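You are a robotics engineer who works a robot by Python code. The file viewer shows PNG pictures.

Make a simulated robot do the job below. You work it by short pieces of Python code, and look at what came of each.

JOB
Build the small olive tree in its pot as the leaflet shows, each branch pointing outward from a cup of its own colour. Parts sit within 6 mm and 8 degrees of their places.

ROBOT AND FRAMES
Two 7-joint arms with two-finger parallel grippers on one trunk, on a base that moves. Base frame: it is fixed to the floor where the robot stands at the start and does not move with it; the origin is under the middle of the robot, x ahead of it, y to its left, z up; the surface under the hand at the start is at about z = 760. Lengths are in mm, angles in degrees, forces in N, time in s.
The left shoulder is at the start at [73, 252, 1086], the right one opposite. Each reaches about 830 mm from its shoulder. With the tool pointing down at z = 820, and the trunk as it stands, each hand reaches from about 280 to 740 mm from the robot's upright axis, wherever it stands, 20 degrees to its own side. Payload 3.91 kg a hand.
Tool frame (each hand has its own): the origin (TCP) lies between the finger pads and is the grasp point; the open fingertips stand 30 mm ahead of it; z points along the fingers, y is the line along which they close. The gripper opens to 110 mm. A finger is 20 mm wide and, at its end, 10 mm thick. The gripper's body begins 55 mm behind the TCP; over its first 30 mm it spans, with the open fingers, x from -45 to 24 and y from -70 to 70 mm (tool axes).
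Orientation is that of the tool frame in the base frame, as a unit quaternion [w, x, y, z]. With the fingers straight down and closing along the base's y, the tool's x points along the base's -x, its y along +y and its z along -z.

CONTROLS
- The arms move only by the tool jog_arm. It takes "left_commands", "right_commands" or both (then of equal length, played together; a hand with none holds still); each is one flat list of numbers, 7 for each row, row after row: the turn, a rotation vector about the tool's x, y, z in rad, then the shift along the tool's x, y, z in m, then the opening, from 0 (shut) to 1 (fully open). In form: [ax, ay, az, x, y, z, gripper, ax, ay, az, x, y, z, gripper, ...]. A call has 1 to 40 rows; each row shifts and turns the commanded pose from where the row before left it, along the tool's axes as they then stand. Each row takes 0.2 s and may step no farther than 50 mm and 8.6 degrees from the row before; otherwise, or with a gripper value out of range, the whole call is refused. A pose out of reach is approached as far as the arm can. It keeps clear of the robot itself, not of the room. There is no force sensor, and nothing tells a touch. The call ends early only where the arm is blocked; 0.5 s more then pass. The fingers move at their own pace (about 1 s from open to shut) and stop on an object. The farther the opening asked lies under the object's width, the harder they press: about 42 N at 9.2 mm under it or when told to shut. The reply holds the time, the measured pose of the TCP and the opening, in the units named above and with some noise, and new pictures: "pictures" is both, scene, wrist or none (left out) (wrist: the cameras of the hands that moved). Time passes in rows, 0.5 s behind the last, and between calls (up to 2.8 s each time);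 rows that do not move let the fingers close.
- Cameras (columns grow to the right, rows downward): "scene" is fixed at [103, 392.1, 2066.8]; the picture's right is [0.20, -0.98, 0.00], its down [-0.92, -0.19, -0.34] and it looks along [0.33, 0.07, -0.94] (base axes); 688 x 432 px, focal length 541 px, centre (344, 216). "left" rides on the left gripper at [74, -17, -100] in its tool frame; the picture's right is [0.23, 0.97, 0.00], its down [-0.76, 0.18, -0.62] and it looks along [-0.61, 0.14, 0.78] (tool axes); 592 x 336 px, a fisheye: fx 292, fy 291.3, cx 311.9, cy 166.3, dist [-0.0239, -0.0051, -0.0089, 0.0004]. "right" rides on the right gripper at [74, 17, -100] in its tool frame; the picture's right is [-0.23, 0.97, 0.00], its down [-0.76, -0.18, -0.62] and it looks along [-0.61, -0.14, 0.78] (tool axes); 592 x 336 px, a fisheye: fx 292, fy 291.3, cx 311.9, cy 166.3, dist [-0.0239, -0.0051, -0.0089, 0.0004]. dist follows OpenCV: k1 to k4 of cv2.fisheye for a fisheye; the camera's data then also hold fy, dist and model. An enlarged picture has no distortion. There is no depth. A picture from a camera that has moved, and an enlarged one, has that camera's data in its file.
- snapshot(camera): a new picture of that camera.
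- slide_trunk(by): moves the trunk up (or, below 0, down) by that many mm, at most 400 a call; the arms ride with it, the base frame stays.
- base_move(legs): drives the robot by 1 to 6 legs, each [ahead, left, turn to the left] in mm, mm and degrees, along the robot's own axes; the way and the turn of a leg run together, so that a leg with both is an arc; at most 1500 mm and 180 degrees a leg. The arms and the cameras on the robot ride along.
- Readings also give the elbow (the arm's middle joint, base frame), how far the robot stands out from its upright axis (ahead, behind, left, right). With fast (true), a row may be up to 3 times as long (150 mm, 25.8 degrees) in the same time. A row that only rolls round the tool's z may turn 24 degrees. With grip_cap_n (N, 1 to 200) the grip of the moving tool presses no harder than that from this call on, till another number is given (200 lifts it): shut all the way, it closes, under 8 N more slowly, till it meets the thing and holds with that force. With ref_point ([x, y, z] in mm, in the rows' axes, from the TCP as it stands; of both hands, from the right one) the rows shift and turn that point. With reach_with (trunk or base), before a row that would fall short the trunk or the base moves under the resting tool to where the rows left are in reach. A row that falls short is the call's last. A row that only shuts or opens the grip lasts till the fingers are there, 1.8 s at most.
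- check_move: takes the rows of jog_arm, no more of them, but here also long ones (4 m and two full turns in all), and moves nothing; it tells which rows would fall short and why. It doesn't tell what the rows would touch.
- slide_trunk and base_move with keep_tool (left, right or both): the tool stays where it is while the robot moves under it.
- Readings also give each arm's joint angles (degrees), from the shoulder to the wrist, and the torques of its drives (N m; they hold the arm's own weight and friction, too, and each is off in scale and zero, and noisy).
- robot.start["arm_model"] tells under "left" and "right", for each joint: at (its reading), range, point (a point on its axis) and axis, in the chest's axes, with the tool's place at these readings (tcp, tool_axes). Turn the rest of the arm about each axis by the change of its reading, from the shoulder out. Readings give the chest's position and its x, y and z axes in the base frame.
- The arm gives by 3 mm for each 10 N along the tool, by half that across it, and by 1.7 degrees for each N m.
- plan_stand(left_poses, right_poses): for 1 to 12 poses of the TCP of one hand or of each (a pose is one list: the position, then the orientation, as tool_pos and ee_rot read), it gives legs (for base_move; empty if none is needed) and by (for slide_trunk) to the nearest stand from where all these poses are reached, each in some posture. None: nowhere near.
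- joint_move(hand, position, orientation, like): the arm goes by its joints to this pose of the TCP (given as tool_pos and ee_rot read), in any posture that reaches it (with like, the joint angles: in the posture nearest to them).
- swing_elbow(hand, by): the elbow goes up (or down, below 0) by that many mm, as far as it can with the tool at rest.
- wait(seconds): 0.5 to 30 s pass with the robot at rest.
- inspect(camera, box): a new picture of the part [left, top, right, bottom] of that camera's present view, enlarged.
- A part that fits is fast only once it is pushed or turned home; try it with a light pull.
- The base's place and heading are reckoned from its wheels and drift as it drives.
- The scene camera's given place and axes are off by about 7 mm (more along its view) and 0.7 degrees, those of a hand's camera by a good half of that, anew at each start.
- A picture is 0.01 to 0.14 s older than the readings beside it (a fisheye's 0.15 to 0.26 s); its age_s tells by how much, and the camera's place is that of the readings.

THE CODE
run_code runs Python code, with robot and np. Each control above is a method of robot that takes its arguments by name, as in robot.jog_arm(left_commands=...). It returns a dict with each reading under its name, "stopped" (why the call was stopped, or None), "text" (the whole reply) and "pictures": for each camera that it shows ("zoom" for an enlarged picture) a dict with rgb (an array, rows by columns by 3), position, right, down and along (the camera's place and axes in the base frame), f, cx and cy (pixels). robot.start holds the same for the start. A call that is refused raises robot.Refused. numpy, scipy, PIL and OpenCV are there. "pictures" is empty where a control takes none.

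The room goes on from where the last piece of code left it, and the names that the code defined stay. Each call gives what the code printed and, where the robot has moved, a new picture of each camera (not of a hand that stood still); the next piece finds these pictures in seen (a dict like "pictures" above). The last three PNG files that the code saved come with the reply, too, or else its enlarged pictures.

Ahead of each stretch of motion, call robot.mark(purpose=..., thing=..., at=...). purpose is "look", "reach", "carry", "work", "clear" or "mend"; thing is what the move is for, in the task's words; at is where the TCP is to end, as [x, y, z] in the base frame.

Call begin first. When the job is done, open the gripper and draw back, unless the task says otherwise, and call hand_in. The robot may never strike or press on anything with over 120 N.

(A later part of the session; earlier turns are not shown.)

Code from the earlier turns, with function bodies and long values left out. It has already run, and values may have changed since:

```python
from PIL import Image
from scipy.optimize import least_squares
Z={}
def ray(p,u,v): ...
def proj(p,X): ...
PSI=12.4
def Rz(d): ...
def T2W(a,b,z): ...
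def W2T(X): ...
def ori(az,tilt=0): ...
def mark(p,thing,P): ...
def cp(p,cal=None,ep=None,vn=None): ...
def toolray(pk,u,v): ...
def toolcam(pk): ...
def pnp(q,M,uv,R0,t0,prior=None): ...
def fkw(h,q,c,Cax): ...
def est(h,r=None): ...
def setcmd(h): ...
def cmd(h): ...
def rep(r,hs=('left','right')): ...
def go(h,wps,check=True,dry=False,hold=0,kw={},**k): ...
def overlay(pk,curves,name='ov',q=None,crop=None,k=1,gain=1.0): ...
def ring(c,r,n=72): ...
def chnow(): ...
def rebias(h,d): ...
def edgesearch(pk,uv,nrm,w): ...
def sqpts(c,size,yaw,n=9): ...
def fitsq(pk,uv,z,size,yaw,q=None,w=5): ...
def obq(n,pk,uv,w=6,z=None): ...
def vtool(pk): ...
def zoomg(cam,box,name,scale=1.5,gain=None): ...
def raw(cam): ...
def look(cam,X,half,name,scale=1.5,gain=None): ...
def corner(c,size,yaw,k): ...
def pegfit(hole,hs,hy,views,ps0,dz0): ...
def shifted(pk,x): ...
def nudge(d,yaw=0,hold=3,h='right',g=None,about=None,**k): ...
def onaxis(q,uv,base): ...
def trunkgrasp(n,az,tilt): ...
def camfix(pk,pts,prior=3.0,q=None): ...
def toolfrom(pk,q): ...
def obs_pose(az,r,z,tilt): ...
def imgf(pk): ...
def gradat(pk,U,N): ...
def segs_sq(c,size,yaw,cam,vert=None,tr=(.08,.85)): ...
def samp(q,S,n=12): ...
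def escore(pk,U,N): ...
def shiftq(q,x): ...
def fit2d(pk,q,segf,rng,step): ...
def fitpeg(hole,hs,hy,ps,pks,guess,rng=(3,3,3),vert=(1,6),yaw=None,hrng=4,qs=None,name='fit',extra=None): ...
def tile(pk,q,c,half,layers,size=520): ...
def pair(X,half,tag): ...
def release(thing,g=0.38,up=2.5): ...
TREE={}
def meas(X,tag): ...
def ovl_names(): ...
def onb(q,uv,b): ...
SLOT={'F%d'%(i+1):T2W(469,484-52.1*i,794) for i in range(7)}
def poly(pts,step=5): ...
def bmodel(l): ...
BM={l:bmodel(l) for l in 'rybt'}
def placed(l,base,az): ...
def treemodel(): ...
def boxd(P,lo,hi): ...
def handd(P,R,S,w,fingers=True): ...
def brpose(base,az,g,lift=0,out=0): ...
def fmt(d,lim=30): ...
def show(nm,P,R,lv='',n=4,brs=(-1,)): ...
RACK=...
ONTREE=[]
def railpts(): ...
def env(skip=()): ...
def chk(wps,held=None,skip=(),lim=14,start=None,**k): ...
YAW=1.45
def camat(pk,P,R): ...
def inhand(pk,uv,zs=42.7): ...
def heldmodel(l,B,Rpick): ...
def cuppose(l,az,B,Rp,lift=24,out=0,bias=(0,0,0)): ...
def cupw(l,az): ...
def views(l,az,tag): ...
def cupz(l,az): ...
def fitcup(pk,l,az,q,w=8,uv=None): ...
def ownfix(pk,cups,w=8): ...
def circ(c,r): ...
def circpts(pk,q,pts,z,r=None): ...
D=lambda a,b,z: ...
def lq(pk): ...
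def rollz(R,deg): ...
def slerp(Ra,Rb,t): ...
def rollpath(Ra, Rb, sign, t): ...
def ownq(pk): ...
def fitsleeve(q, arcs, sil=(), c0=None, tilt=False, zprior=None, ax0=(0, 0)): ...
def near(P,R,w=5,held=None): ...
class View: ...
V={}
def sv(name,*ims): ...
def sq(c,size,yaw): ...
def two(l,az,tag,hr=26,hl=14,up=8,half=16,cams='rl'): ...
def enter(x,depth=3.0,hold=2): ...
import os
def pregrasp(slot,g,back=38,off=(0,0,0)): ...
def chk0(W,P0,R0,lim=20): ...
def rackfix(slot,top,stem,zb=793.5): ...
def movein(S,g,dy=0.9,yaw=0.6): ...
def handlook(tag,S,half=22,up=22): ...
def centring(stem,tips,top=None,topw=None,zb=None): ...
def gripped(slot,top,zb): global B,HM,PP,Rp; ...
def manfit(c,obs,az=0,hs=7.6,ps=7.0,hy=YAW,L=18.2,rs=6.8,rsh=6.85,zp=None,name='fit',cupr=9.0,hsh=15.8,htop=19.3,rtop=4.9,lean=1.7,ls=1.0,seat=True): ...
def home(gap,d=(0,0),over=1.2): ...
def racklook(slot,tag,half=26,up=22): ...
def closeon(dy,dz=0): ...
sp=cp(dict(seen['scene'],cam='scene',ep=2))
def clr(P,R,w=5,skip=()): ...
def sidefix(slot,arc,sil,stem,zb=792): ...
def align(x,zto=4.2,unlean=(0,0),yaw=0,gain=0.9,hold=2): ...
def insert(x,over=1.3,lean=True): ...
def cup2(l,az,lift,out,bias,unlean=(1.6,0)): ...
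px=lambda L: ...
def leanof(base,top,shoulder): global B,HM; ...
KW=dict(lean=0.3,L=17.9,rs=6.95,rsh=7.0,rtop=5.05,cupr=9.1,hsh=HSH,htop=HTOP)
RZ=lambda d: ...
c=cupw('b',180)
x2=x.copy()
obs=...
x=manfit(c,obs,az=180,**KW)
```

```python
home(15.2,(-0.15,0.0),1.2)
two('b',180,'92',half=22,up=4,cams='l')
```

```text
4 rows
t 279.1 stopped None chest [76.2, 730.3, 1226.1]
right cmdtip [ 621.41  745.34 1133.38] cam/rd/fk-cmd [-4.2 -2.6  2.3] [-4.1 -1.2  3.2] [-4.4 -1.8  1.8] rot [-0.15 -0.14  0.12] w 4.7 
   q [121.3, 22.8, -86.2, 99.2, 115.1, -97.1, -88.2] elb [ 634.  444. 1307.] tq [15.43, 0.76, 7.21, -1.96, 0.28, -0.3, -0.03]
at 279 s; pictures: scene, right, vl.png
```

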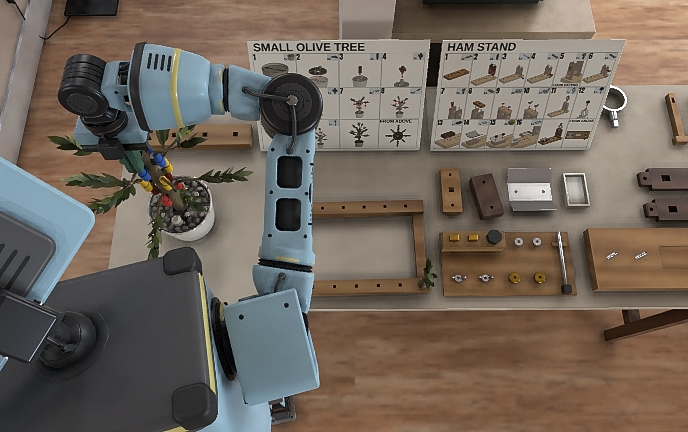

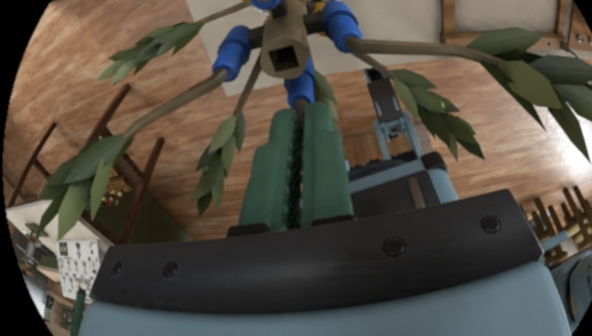

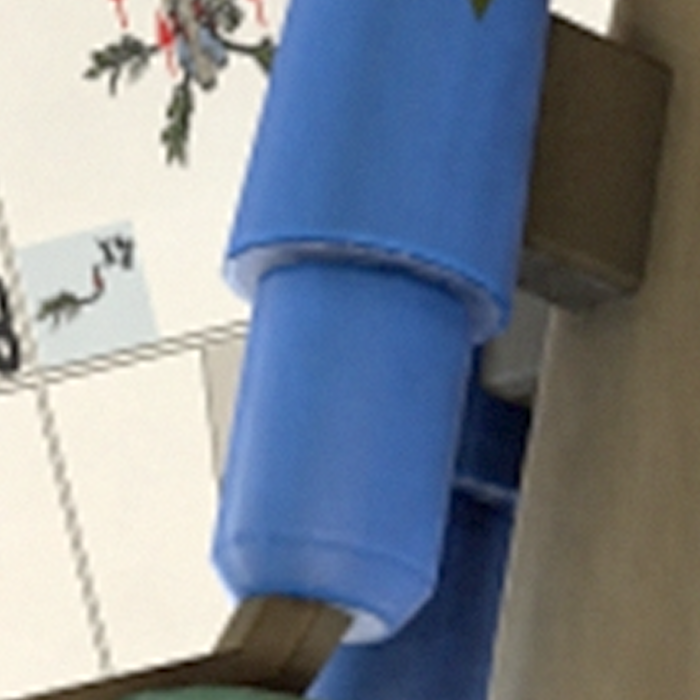

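```python
ONTREE.append(('b',180))
zoomg('scene',[408,245,452,300],'s93',1.5)
zoomg('scene',[300,115,425,152],'s94',1.5)
look('left',SLOT['F7']+[0,0,55],32,'l93',1.5)
print(BM['t'].round(0).tolist())
```

```text
[[0.0, 0.0, 0.0, 11.0, 0.0], [0.0, 0.0, 4.0, 10.0, 0.0], [0.0, 0.0, 8.0, 10.0, 0.0], [0.0, 0.0, 12.0, 9.0, 0.0], [0.0, 0.0, 16.0, 9.0, 0.0], [0.0, 0.0, 20.0, 8.0, 0.0], [0.0, 0.0, 24.0, 7.0, 0.0], [0.0, 0.0, 28.0, 7.0, 0.0], [0.0, 0.0, 30.0, 4.0, 0.0], [0.0, 0.0, 35.0, 4.0, 0.0], [0.0, 0.0, 40.0, 4.0, 0.0], [0.0, 0.0, 45.0, 4.0, 0.0], [0.0, 0.0, 50.0, 4.0, 0.0], [0.0, 0.0, 55.0, 4.0, 0.0], [0.0, 0.0, 60.0, 4.0, 0.0], [0.0, 0.0, 65.0, 4.0, 0.0], [0.0, 0.0, 70.0, 4.0, 0.0], [0.0, 0.0, 75.0, 4.0, 0.0], [0.0, 0.0, 80.0, 4.0, 0.0], [0.0, 0.0, 85.0, 4.0, 0.0], [0.0, 0.0, 90.0, 4.0, 0.0], [0.0, 0.0, 95.0, 4.0, 0.0], [0.0, 0.0, 100.0, 4.0, 0.0], [0.0, 0.0, 105.0, 4.0, 0.0], [0.0, 0.0, -24.0, 8.0, 0.0], [0.0, 0.0, -20.0, 8.0, 0.0], [0.0, 0.0, -16.0, 8.0, 0.0], [0.0, 0.0, -12.0, 8.0, 0.0], [0.0, 0.0, -8.0, 8.0, 0.0], [0.0, 0.0, -4.0, 8.0, 0.0], [0.0, 0.0, 72.0, 12.0, 1.0], [0.0, 0.0, 78.0, 14.0, 1.0], [0.0, 0.0, 84.0, 16.0, 1.0], [0.0, 0.0, 90.0, 17.0, 1.0], [0.0, 0.0, 96.0, 18.0, 1.0], [0.0, 0.0, 102.0, 20.0, 1.0], [0.0, 0.0, 108.0, 22.0, 1.0], [0.0, 0.0, 114.0, 23.0, 1.0], [0.0, 0.0, 120.0, 24.0, 1.0], [0.0, 0.0, 126.0, 26.0, 1.0]]
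at 279 s; pictures: s93.png, s94.png, l93.png
```

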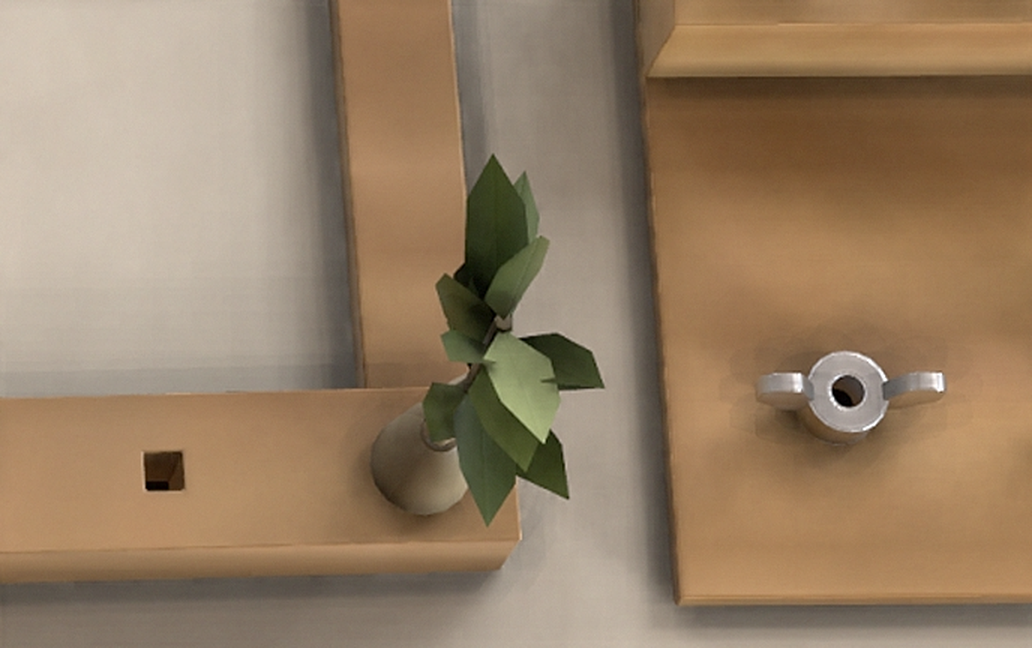

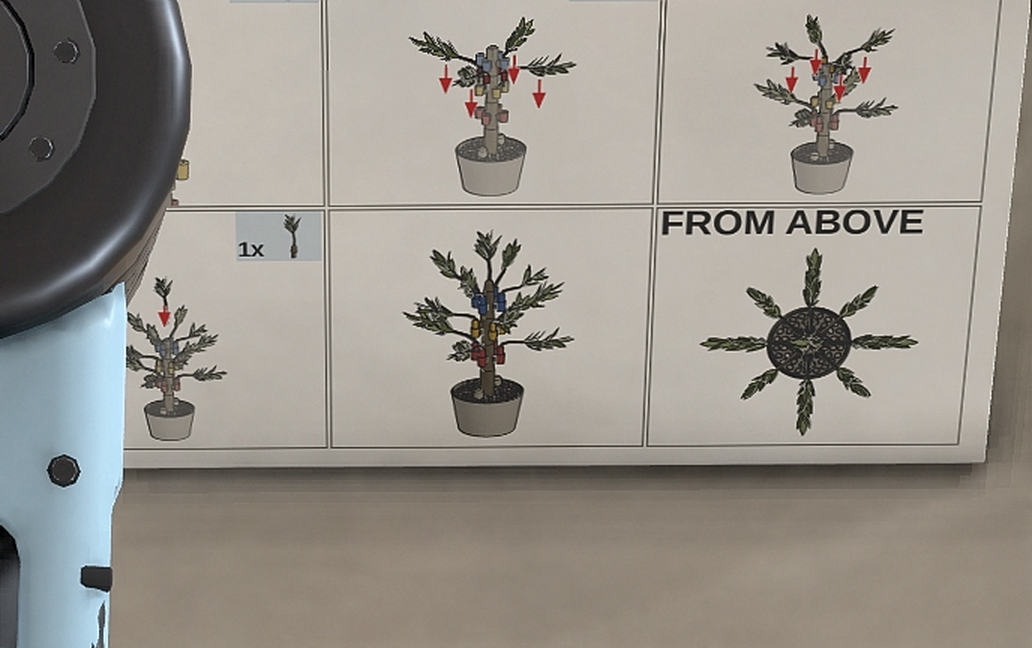

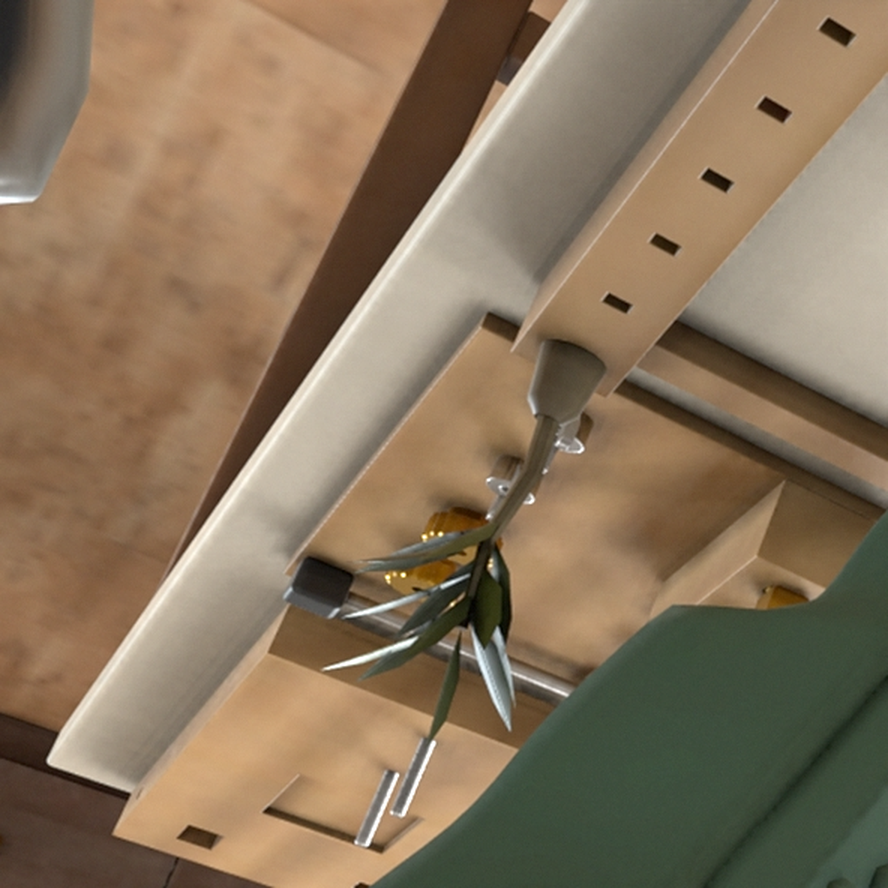

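```python
zoomg('scene',[383,122,413,146],'s95',2.0)
zoomg('scene',[345,118,375,148],'s96',2.0)
im=Image.open('s95.png'); print(im.size, Z['s95']['f'], Z['s95']['rgb'].shape)
```

```text
(1376, 864) 8658.6 (432, 688, 3)
at 279 s; pictures: s95.png, s96.png
```

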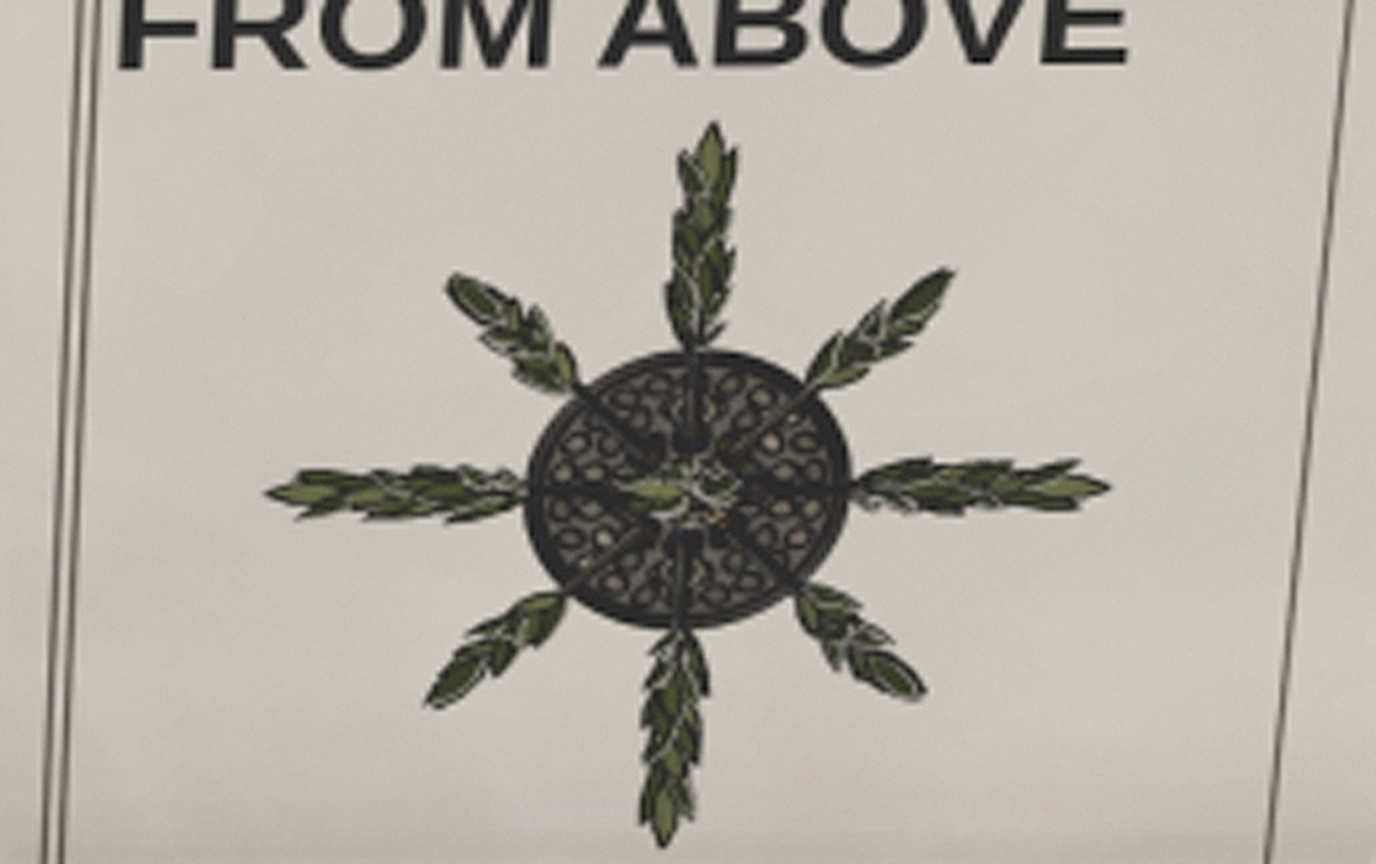

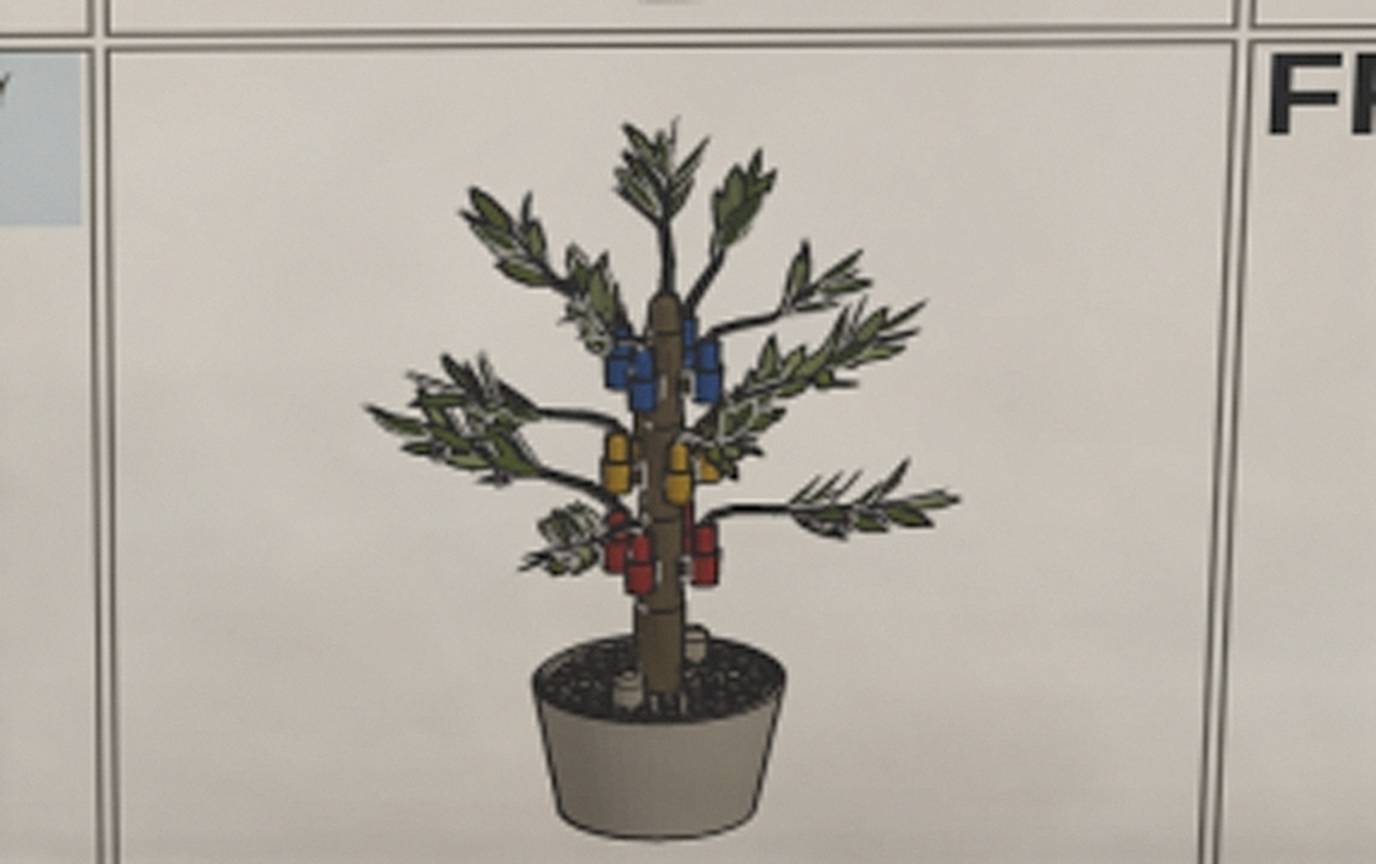

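```python
qs_=cp(Z['s93']); ql_=cp(Z['l93'])
def tri2(o1,d1,o2,d2):
    t=np.linalg.lstsq(np.c_[d1,-d2],o2-o1,rcond=None)[0]; A_,B_=o1+t[0]*d1,o2+t[1]*d2; return (A_+B_)/2,np.linalg.norm(A_-B_)
b7=SLOT['F7']
# tie both cameras to the cone's base
def tie(q,uv,X):
    o,d=ray(q,*uv); t=(X-o)@d; q=dict(q); q['position']=q['position']+(X-(o+t*d)); return q
qs2=tie(qs_,(424,463),b7); ql2=tie(ql_,(573,364),b7)
St={'A':(493,155),'B':(525,171),'C':(548,238),'D':(443,274),'E':(445,334),'F':(604,387),'G':(545,443),'H':(568,498),'I':(487,525),'J':(430,384),'K':(525,470),'top':(503,325),'cone':(441,432)}
Lt={1:(511,730),2:(516,705),3:(432,740),4:(322,669),5:(345,618),6:(360,570),7:(362,680),8:(487,645),9:(505,640),10:(400,635),'top':(466,622),'cone':(553,412)}
for k,u in St.items():
    res=[]
    for j,w in Lt.items():
        X,e=tri2(*ray(qs2,*u),*ray(ql2,*w))
        if e<2.0: res.append((j,(W2T(X)-W2T(b7)).round(0).tolist(),round(e,1)))
    print(k,res)
for u in [(547,422),(535,470),(492,535),(466,622)]:
    o,d=ray(ql2,*u); n=Rz(PSI+0.6)@[0,1,0]; X=o+d*((b7-o)@n)/(d@n); print('stem',(W2T(X)-W2T(b7)).round(1))
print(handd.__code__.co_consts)
print(ori(0,0),ori(315,40))
```

```text
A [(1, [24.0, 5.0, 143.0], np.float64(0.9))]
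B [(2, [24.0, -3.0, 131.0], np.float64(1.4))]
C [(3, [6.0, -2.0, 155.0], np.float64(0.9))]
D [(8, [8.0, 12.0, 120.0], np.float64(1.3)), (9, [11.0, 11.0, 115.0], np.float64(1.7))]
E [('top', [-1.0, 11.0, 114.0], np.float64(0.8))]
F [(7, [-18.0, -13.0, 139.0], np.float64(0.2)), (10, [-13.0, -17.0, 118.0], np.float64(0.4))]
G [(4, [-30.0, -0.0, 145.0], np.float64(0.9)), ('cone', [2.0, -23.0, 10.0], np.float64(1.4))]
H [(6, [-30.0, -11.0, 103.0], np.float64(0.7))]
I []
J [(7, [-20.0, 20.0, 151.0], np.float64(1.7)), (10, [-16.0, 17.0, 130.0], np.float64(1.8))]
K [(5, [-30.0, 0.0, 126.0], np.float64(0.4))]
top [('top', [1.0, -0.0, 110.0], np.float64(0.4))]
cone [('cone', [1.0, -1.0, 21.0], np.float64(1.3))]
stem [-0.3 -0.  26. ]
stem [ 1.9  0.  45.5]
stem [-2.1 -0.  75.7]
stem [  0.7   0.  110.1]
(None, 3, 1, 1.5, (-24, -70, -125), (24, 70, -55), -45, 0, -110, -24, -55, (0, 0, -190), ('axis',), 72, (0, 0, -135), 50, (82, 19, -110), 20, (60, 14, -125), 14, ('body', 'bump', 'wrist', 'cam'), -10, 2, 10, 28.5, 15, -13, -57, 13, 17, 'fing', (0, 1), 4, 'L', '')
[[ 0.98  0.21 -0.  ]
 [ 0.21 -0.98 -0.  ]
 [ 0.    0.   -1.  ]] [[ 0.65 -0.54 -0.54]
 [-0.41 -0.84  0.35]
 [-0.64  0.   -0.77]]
at 279 s; pictures: none, as the robot has not moved
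```

```python
T=[]
for z in range(0,27,3): T.append((0,0,z,11-4*z/26,0))
sp_=np.array([[0,0,26],[2,0,45.5],[-2,0,76],[0.7,0,110]])
for i in range(3):
    for t in np.linspace(0,1,6): T.append((*(sp_[i]+(sp_[i+1]-sp_[i])*t),3.5,0))
for z in range(-22,-5,4): T.append((0,0,z,7.5,0))
for b_,tips in (((-2,0,76),[(-30,-11,103),(-33,8,105),(-3,14,100)]),((-1,0,88),[(-30,0,126),(-10,-20,122),(10,12,118)]),((0,0,100),[(24,-3,131),(-1,11,120),(-30,0,145)]),((0,0,110),[(24,5,143),(6,-2,155)])):
    for tp in tips:
        for t in np.linspace(0.1,1,8): T.append((*(np.array(b_)+(np.array(tp)-np.array(b_))*t),1.5+5*np.sin(np.pi*t),1))
BM['t']=np.array(T,float)
TOP=np.array(TREE['blutop']); print(W2T(TOP))
def twpose(base,az,g,lift=0): return brpose(base,az,g,lift=lift)
def mind(P,R,S,w):
    d=handd(P,R,S,w); return {k:round(float(np.min(v))) for k,v in d.items() if np.min(v)<22}
Etree=env()
for tilt in (35,40,45,50):
    for al,h in ((-4,13),(-4,17)):
        g=((al,h),tilt,1)
        Pg,Rg=twpose(b7,315.6,g); own=placed('t',b7,0.6); own=own[own[:,2]>b7[2]+34]
        Pt,Rt=twpose(TOP,45+YAW,g)
        print(tilt,al,h,'twig',mind(Pg,Rg,own,18),'| tree',mind(Pt,Rt,Etree,30))
for tilt in (40,45):
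    g=((-4,15),tilt,1)
    show('rack',*twpose(b7,315.6,g),n=3); show('tree',*twpose(TOP,45+YAW,g,lift=30),n=3)
```

```text
[ 651.48  743.44 1134.36]
35 -4 13 twig {'body': 21, 'bodyL': 17, 'camL': 4, 'fing': 5} | tree {'body': 17, 'bodyL': -2, 'bumpL': 21, 'fing': 10}
35 -4 17 twig {'body': 21, 'bodyL': 15, 'camL': 7, 'fing': 4, 'fingL': 22} | tree {'body': 20, 'bodyL': 0, 'bumpL': 22, 'fing': 13}
40 -4 13 twig {'camL': 8, 'fing': 5} | tree {'body': 10, 'bodyL': -7, 'bumpL': 20, 'fing': 9}
40 -4 17 twig {'camL': 10, 'fing': 5} | tree {'body': 13, 'bodyL': -4, 'bumpL': 21, 'fing': 13}
45 -4 13 twig {'camL': 13, 'fing': 6} | tree {'body': 3, 'bodyL': -15, 'bumpL': 20, 'fing': 9, 'fingL': 21}
45 -4 17 twig {'camL': 16, 'fing': 5} | tree {'body': 6, 'bodyL': -13, 'bumpL': 20, 'fing': 12}
50 -4 13 twig {'camL': 21, 'fing': 7} | tree {'body': -1, 'bodyL': -16, 'bumpL': 20, 'fing': 8, 'fingL': 19}
50 -4 17 twig {'fing': 5} | tree {'body': 0, 'bodyL': -16, 'bumpL': 20, 'fing': 11, 'fingL': 20}
rack wrist [568.  77. 976.]
    mg  1 [ 159  129 -144   83   82 -113   32] [ 285  176 1050] clear 600
    mg  7 [ 110  101 -140   83  120  -79   26] [ 354  132 1193] clear 609
    mg 22 [  6  98 -55  83 141 -67  15] [ 417  145 1237] clear 591
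tree wrist [ 744.  843. 1347.]
    mg  0 [ 145  -10 -142   59  161 -114    8] [ 556  605 1402] clear 193
    mg  0 [ 146  -12 -145   59  164 -114    6] [ 550  611 1405] clear 193
rack wrist [578.  67. 964.]
    mg  4 [ 107   95 -143   77  129  -81   20] [ 385  137 1195] clear 604
    mg 23 [  84   94 -124   77  132  -79   19] [ 395  139 1202] clear 600
    mg 24 [  5  94 -51  77 139 -75  15] [ 415  144 1215] clear 592
tree wrist [ 754.  854. 1334.]
    none
at 279 s; pictures: none, as the robot has not moved
```

```python
for tilt in (36,40,44):
    for al,h in ((-4,37),):
        g=((al,h),tilt,1)
        Pg,Rg=twpose(b7,45.6,g); own=placed('t',b7,0.6); own=own[own[:,2]>b7[2]+72]
        print(tilt,al,h,'twig',mind(Pg,Rg,own,18))
        show('rack45',Pg,Rg,n=3)
        for az in (135,315):
            Pt,Rt=twpose(TOP,az+YAW,g); print('  tree',az,mind(Pt,Rt,Etree,16),end=' '); show('tree',*twpose(TOP,az+YAW,g,lift=32),n=3)
```

```text
36 -4 37 twig {'bodyL': 9, 'fing': 10, 'fingL': 8}
rack45 wrist [ 555.  261. 1008.]
    mg  1 [ 125  108 -146  119   58  -97   -9] [ 325  133 1168] clear 435
    mg 25 [  78   99 -109  119   65  -84   -3] [ 373  134 1222] clear 435
    mg 25 [  5 103 -45 119  72 -71   3] [ 427  151 1266] clear 435
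  tree 135 {'bodyL': 11} tree wrist [ 560.  828. 1380.]
    mg  1 [ 139    7  -97   97  100 -113  -39] [ 592  522 1396] clear 221
    mg 16 [ 153    3 -112   97  112  -98  -44] [ 543  529 1454] clear 232
    mg  2 [ 168   -5 -129   97  127  -82  -53] [ 470  558 1499] clear 232
  tree 315 {'bodyL': 11} tree wrist [ 743.  659. 1380.]
    mg  0 [  93   18  -38   89  107 -114  136] [ 645  459 1166] clear 188
    mg 26 [118  32 -79  89 132 -89 122] [ 634  386 1285] clear 231
    mg  0 [ 148   27 -124   89  164  -73   97] [ 580  399 1412] clear 233
40 -4 37 twig {'bodyL': 14, 'fing': 12, 'fingL': 11}
rack45 wrist [563. 270. 998.]
    mg  4 [ 116  100 -142  117   62  -94   -4] [ 362  133 1189] clear 425
    mg 26 [  77   96 -108  117   66  -88   -1] [ 388  137 1214] clear 425
    mg 26 [  2 100 -40 117  71 -78   3] [ 427  149 1248] clear 425
  tree 135 {'bodyL': 9} tree wrist [ 552.  836. 1371.]
    mg  2 [ 141    5 -100   97  100 -113  -39] [ 584  531 1405] clear 219
    mg 15 [ 155    1 -114   97  111  -98  -43] [ 533  542 1460] clear 229
    mg  0 [ 169   -8 -130   97  127  -82  -52] [ 457  573 1501] clear 229
  tree 315 {'bodyL': 9} tree wrist [ 751.  651. 1371.]
    mg  0 [  90   17  -35   89  107 -114  136] [ 643  462 1152] clear 183
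    mg 25 [114  33 -75  89 132 -89 122] [ 636  384 1266] clear 227
    mg  0 [ 145   29 -121   89  164  -74   97] [ 589  389 1396] clear 231
44 -4 37 twig {'bodyL': 20, 'fing': 14, 'fingL': 13}
rack45 wrist [571. 278. 988.]
    mg  4 [ 113   95 -142  116   64  -94   -1] [ 389  138 1194] clear 416
    mg 23 [  75   93 -107  116   66  -91    1] [ 402  140 1206] clear 416
    mg 27 [ 20  94 -54 116  68 -88   2] [ 415  144 1218] clear 416
  tree 135 {'bodyL': 3} tree wrist [ 543.  844. 1361.]
    mg  2 [ 143    3 -103   98  100 -113  -38] [ 576  542 1413] clear 217
    mg 13 [ 157   -2 -117   98  111  -98  -42] [ 521  555 1465] clear 226
    mg  1 [ 169  -10 -129   98  124  -84  -50] [ 457  581 1497] clear 226
  tree 315 {'bodyL': 3} tree wrist [ 760.  643. 1361.]
    mg  0 [  87   16  -31   89  107 -115  136] [ 639  466 1138] clear 178
    mg 25 [110  33 -71  89 132 -90 122] [ 638  382 1248] clear 223
    mg  0 [ 141   31 -118   89  164  -74   98] [ 597  381 1379] clear 227
at 279 s; pictures: none, as the robot has not moved
```

```python
GT=((-4,37),39,1)
P0,R0=cmd('right')
biasF=np.array([-2.5,-3.0,2.0])
Pg,Rg=brpose(b7+D(0.5,2.5,0)-D(*biasF),45.6,GT); Pa=Pg-48*Rg[:,2]
W=[(P0-24*R0[:,2],R0,0.17,10),
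   (P0-60*R0[:,2]+D(-8,-20,10),R0,0.17,30),
   (T2W(580,620,1260),rollpath(R0,Rg,1,0.15),0.2,50),
   (T2W(585,380,1090),rollpath(R0,Rg,1,0.7),0.22,90),
   (Pa-70*Rg[:,2]+D(5,15,0),Rg,0.25,60),
   (Pa,Rg,0.25)]
chk0(W,P0,R0,28)
go('right',W,dry=True)
```

```text
26 rows; near: 0[bodyL:21 fing:2] 1[fing:15] 9[bodyL:20] 10[bodyL:22] 24[fingL:20] 25[fing:25 fingL:18]
26 rows; CHECK: every row is in reach
at 279 s; pictures: scene
```

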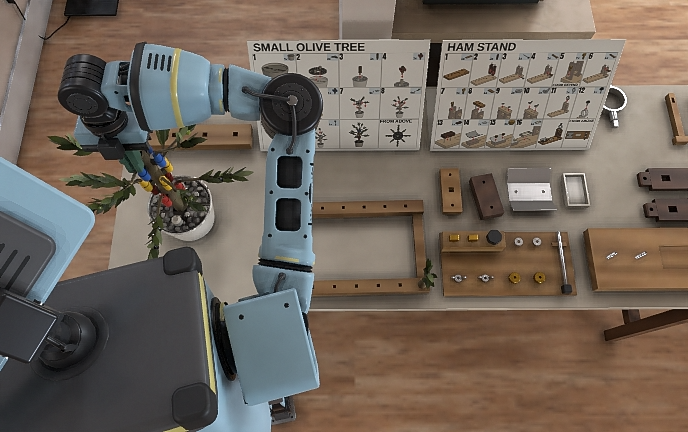

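```python
W[2]=(T2W(580,620,1272),rollpath(R0,Rg,1,0.15),0.2,50)
release('blue branch 4',0.15,1.2)
mark('reach','top twig',Pa)
go('right',W,hold=2)
look('right',b7+[0,0,35],60,'r97',1.0); os.remove('r97.png')
V['r']=View('r97',ownq('r97'),b7+[0,0,38],36,800); sv('vr',V['r'].im)
look('left',b7+[0,0,35],22,'l97',1.0); os.remove('l97.png')
V['l']=View('l97',lq('l97'),b7+[0,0,40],50,800); sv('vl',V['l'].im)
```

```text
None 16.7
28 rows
t 285.7 stopped None chest [76.3, 729.4, 1229.2]
right cmdtip [488.6  196.   865.14] cam/rd/fk-cmd [-1.3 -2.6  7.1] [-0.7 -2.   7.8] [-1.  -3.1  7. ] rot [-0.24  0.14  0.03] w 26.7 
   q [106.6, 97.7, -126.7, 121.1, 67.9, -99.2, -2.0] elb [ 380.  135. 1207.] tq [2.18, -0.36, 6.59, 1.61, 0.11, -0.77, -0.03]
at 286 s; pictures: scene, right, vr.png, vl.png
```

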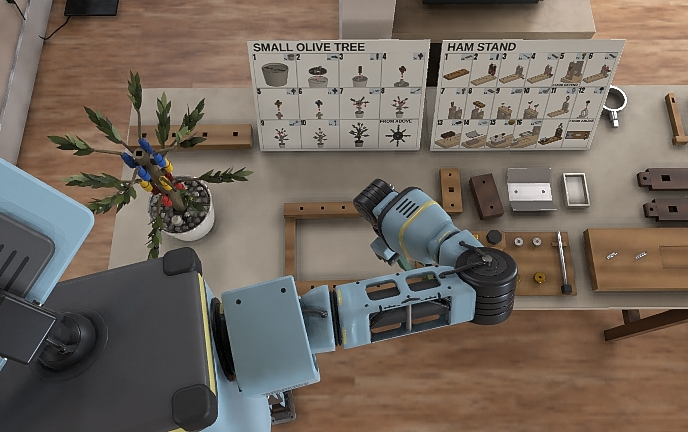

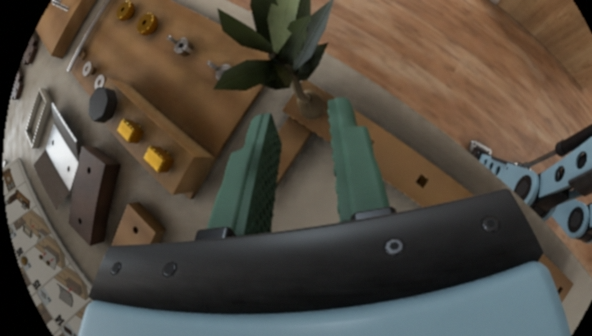

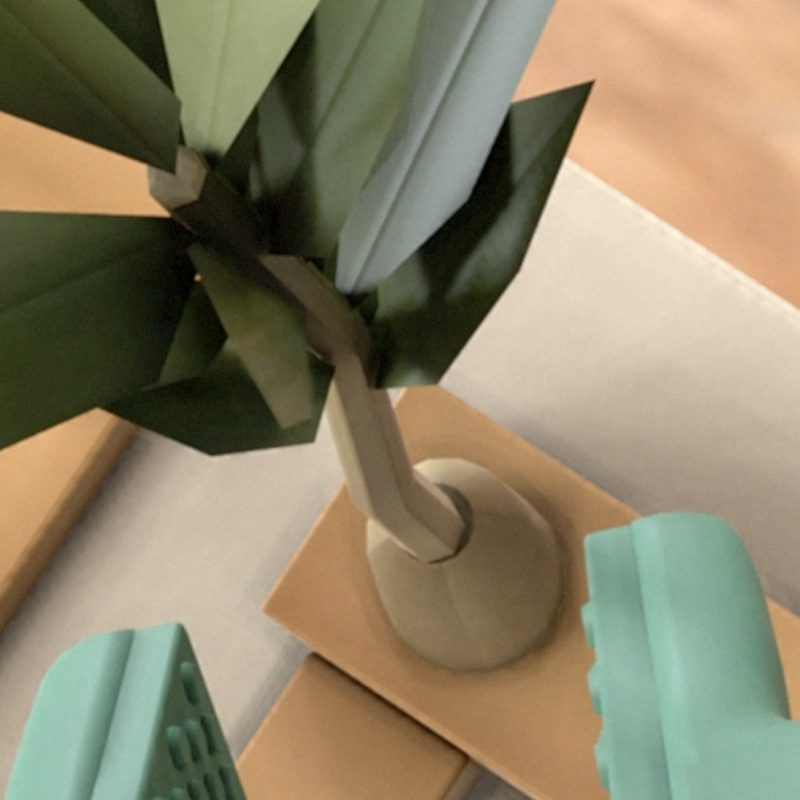

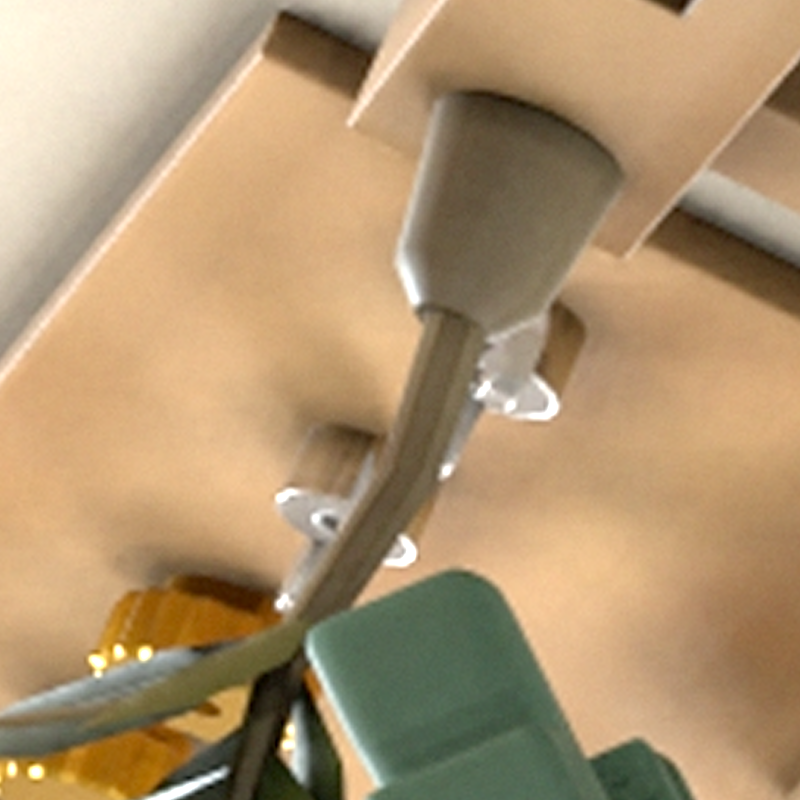

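```python
v=V['r']; vl=V['l']
X=np.array([v.hit(*p,787) for p in [(563,580),(555,615),(525,655),(470,671),(420,658),(388,620),(555,540)]])
s=least_squares(lambda x:np.linalg.norm(X[:,:2]-x[:2],axis=1)-x[2],np.r_[X[:,:2].mean(0),11]); S=np.r_[s.x[:2],787]; print('base',W2T(S)-W2T(b7),'r',s.x[2],s.fun.round(2))
ql2=tie(vl.q,vl.px(530,140),S)
for nm,u,w in (('cone top',(432,525),(453,318)),('knee',(378,490),(410,483)),('knee2',(350,360),(300,645))):
    Xp,e=tri2(*v.ray(*u),*ray(ql2,*vl.px(*w))); print(nm,(W2T(Xp)-W2T(S)).round(1),round(e,1))
for nm,u,h in (('cone top',(432,525),27),('knee',(378,490),47),('knee2',(350,360),76),('top',(177,178),110)):
    d=W2T(v.hit(*u,787+h))-W2T(S); print(nm,d.round(1),'lateral',round(d@Rz(135.6)[:,0],1))
```

```text
base [ 5.92  4.19 -7.  ] r 10.344632580968787 [-0.   -0.02  0.14 -0.15  0.03  0.02 -0.02]
cone top [-0.1  0.  27.4] 0.1
knee [ 2.3  0.5 50.9] 0.0
knee2 [-1.7  1.2 77.3] 0.4
cone top [-0.  -0.1 27. ] lateral -0.0
knee [ 2.  -0.6 47. ] lateral -1.9
knee2 [-2.1  0.7 76. ] lateral 2.0
top [ -0.5  -2.2 110. ] lateral -1.2
at 286 s; pictures: none, as the robot has not moved
```

```python
GT=((-3,39.5),39,1)
Pg,Rg=brpose(S+[0,0,0.7],45.6,GT); Pg=Pg+0.45*Rg[:,1]
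go('right',[(Pg-30*Rg[:,2],Rg,0.22,10),(Pg,Rg,0.17)],hold=1,vmax=30)
look('right',S+[0,0,35],60,'r98',1.0); os.remove('r98.png')
V['r']=View('r98',ownq('r98'),S+[0,0,38],30,800); sv('vr',V['r'].im)
look('left',b7+[0,0,35],22,'l98',1.0); os.remove('l98.png')
V['l']=View('l98',lq('l98'),b7+[0,0,40],50,800); sv('vl',V['l'].im)
```

```text
5 rows
t 287.2 stopped None chest [75.2, 731.0, 1227.8]
right cmdtip [470.77 174.14 826.03] cam/rd/fk-cmd [-3.  -2.4  4.5] [-3.5 -2.1  5.8] [-3.6 -1.2  4.9] rot [-0.23  0.11 -0.02] w 18.3 
   q [99.8, 97.0, -128.8, 117.2, 64.5, -89.8, -2.1] elb [ 377.  136. 1207.] tq [1.59, 0.9, 5.0, 0.95, 0.23, -0.86, -0.04]
at 287 s; pictures: scene, right, vr.png, vl.png
```

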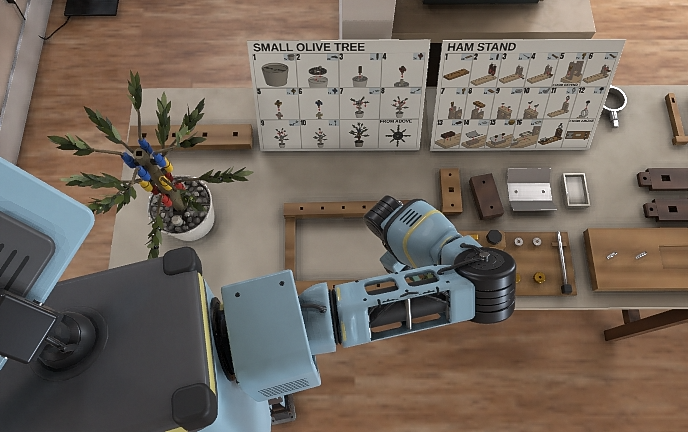

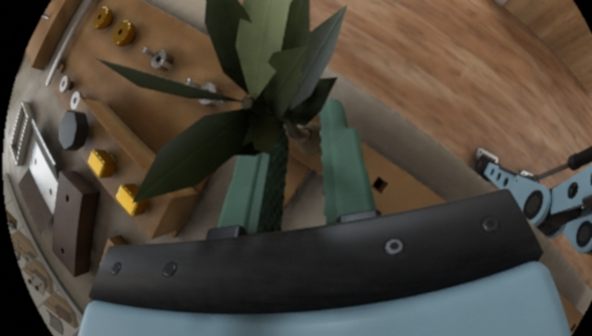

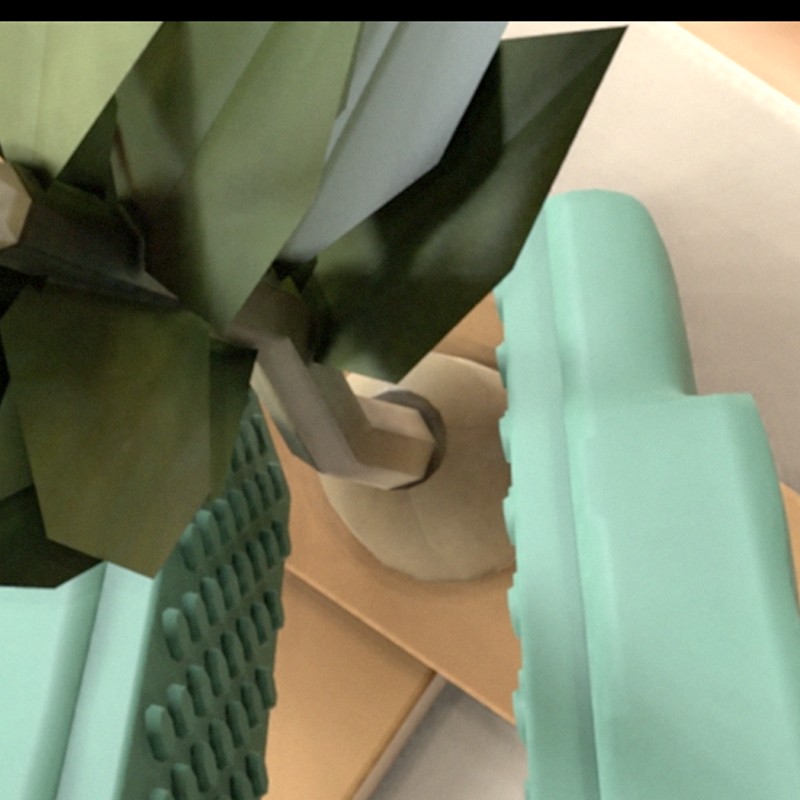

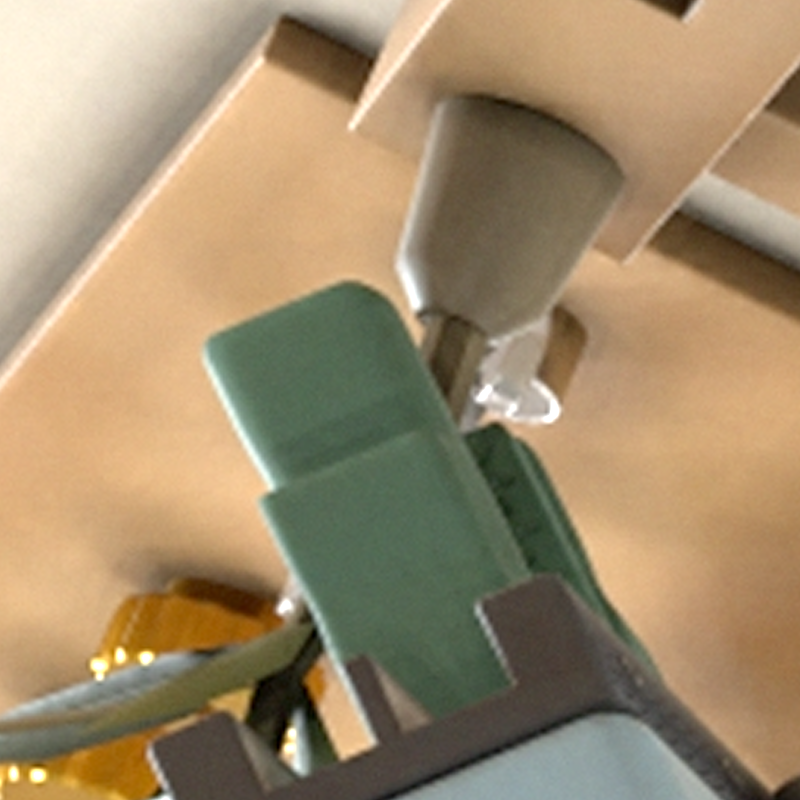

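```python
v=V['r']; P,R=cmd('right'); zb=789.2
X=np.array([v.hit(*p,zb) for p in [(325,490),(360,548),(415,580),(470,580),(512,566),(440,352),(490,365)]])
s=least_squares(lambda x:np.linalg.norm(X[:,:2]-x[:2],axis=1)-x[2],np.r_[X[:,:2].mean(0),11]); S=np.r_[s.x[:2],zb]; print('base tool',R.T@(S-P),'r',s.x[2],s.fun.round(2))
for nm,u,h in (('cone top',(398,439),27.4),('knee',(335,430),51),('knee2',(275,335),77)):
    Xp=v.hit(*u,zb+h); print(nm,(R.T@(Xp-P)).round(1),(Rz(PSI+45.6).T@(Xp-S)).round(1))
print('fingertip from base',(Rz(PSI+45.6).T@(P+30*R[:,2]-S)).round(1))
```

```text
base tool [-27.52  -4.38  55.11] r 10.81097553479331 [ 0.34 -0.23 -0.22 -0.14  0.4   0.06 -0.21]
cone top [-10.3  -3.9  33.8] [ 0.1  0.5 27.4]
knee [ 3.2 -4.5 14.4] [ 1.8 -0.2 51. ]
knee2 [21.1 -2.3 -4.6] [-0.2  2.1 77. ]
fingertip from base [-5.6  4.4 36.8]
at 287 s; pictures: none, as the robot has not moved
```

```python
closeon(-2.7,dz=-3.2)
look('right',S+[0,0,35],60,'r99',1.0); os.remove('r99.png')
V['r']=View('r99',ownq('r99'),S+[0,0,38],30,800); sv('vr',V['r'].im)
look('left',b7+[0,0,55],30,'l99',1.0); os.remove('l99.png')
V['l']=View('l99',lq('l99'),b7+[0,0,40],50,800); sv('vl',V['l'].im)
```

```text
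t 287.8 stopped None chest [75.3, 731.0, 1227.8]
right cmdtip [474.11 173.68 828.52] cam/rd/fk-cmd [-2.4 -2.8  5.3] [-3.  -2.8  5. ] [-3.7 -1.6  5.7] rot [-0.25  0.15 -0.07] w 5.4 
   q [100.0, 97.1, -128.1, 117.0, 64.9, -90.5, -2.7] elb [ 377.  136. 1207.] tq [2.48, 0.3, 5.33, 0.47, 0.13, -0.86, 0.01]
at 288 s; pictures: scene, right, vr.png, vl.png
```

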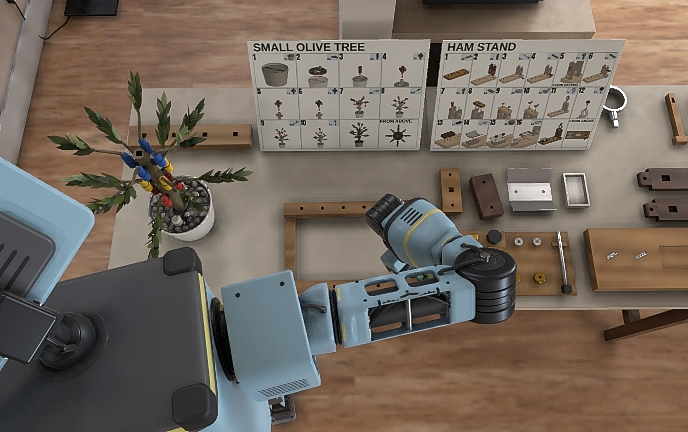

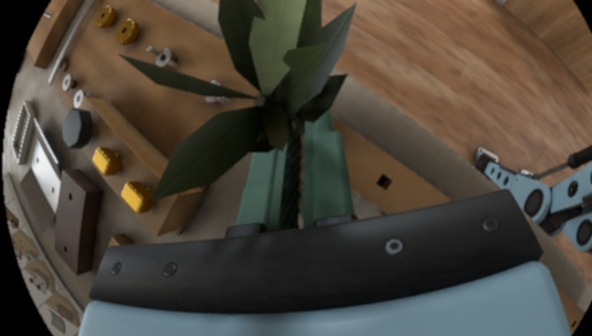

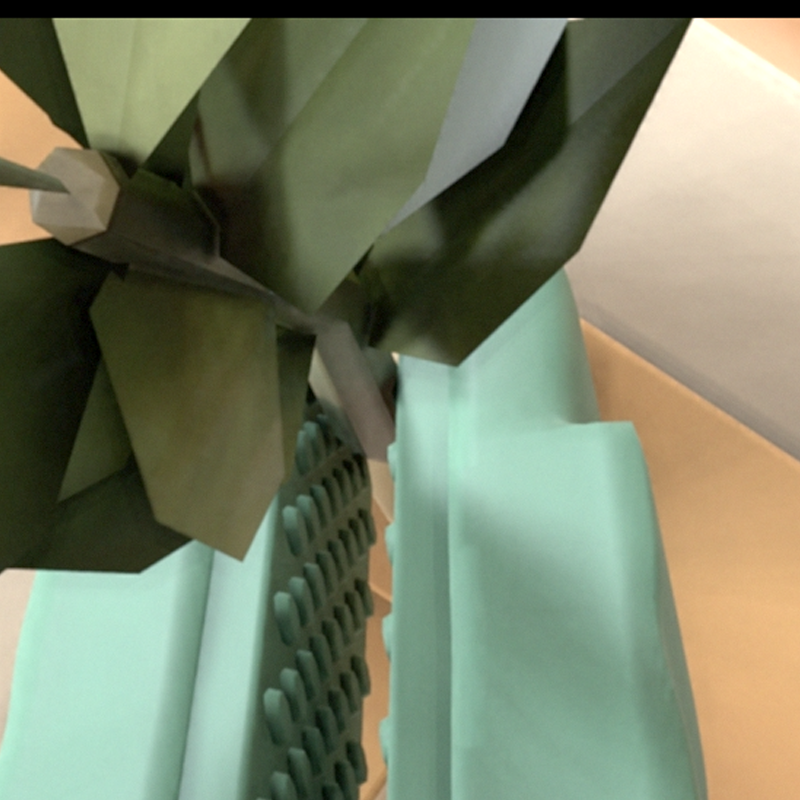

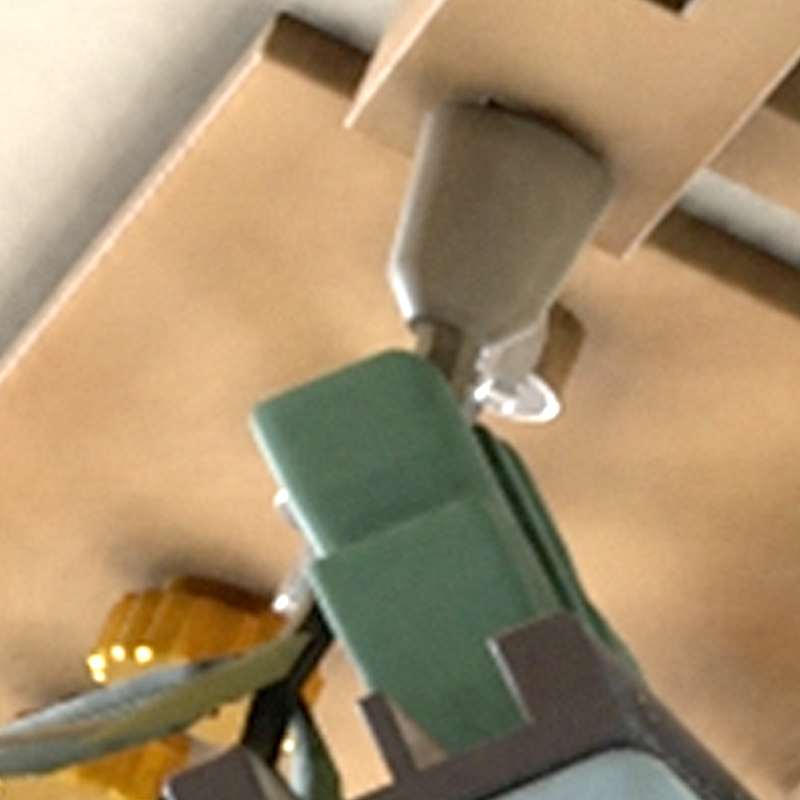

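```python
PP,Rp=cmd('right'); B=np.array([-27.3,-1.0,58.0]); HM=heldmodel(RACK.pop('F7'),B,Rp)
P,R=PP,Rp
Rc=Rz(-90+YAW-0.6)@Rp
bias=(-3.5,-3.0,1.0)
Pc=TOP+[0,0,33]-D(*bias)-Rc@B
Po=Pc+D(60,-60,14)
RZ=lambda d: Rz(d)@Rp
W=[(P+[0,0,42],R,0,14),(P+D(40,40,170),RZ(-15),0,90),(T2W(700,500,1200),RZ(-65),0,90),(Po+D(10,-25,6),Rc,0,50),(Pc+D(8,-8,3),Rc,0,8),(Pc,Rc,0)]
print(W2T(Pc))
chk(W,held=HM,lim=30)
```

```text
[ 666.75  736.64 1228.61]
24 rows; near: 0[held:-10] 1[held:-9] 2[held:13] 17[fingL:27] 18[heldL:28] 20[held:21] 21[held:10] 22[held:4] 23[held:2]
every row is in reach
at 288 s; pictures: scene
```

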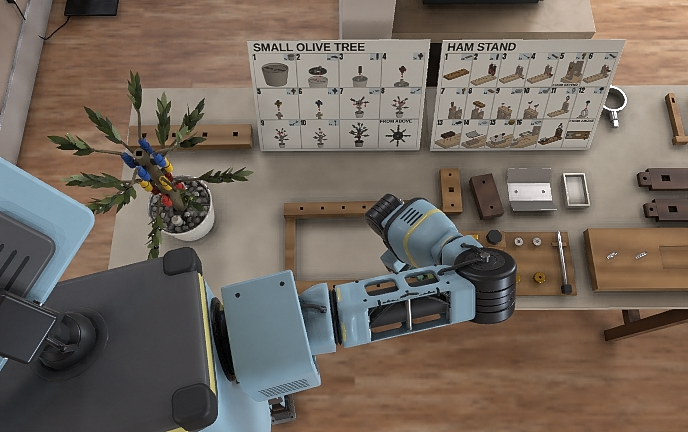

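```python
Pc=Pc+[0,0,1.5]
W=[(P+[0,0,42],R,0,14),(P+D(40,40,170),RZ(-15),0,90),(T2W(700,500,1200),RZ(-65),0,90),(Po+D(10,-25,6),Rc,0,50),(Pc+D(8,-8,3),Rc,0,8),(Pc,Rc,0)]
mark('carry','top twig',Pc)
go('right',W,hold=3)
def twolook(tag,up=16,half=26):
    c=TOP
    look('left',c+[0,0,up],22,'l'+tag,1.0); os.remove('l'+tag+'.png')
    V['l']=View('l'+tag,lq('l'+tag),c+[0,0,up],half); sv('vl',V['l'].im)
    u=proj(sp,c+[0,0,up]); zoomg('scene',[int(u[0])-22,int(u[1])-22,int(u[0])+22,int(u[1])+22],'s'+tag,1.0); os.remove('s'+tag+'.png')
    V['s']=View('s'+tag,cp(Z['s'+tag]),c+[0,0,up],half); sv('vs',V['s'].im)
twolook('100')
```

```text
27 rows
t 294.2 stopped None chest [78.7, 731.3, 1222.5]
right cmdtip [ 653.07  749.64 1206.8 ] cam/rd/fk-cmd [-0.1 -4.7  0.4] [-1.8 -3.  -0.7] [-2.3 -3.3 -0.4] rot [-0.27  0.18 -0.02] w 5.3 
   q [-49.3, 146.7, 82.8, 88.4, 145.7, -81.4, 112.3] elb [ 619.  373. 1333.] tq [16.5, 0.6, 7.88, -1.99, 0.72, -0.11, -0.15]
at 294 s; pictures: scene, right, vl.png, vs.png
```

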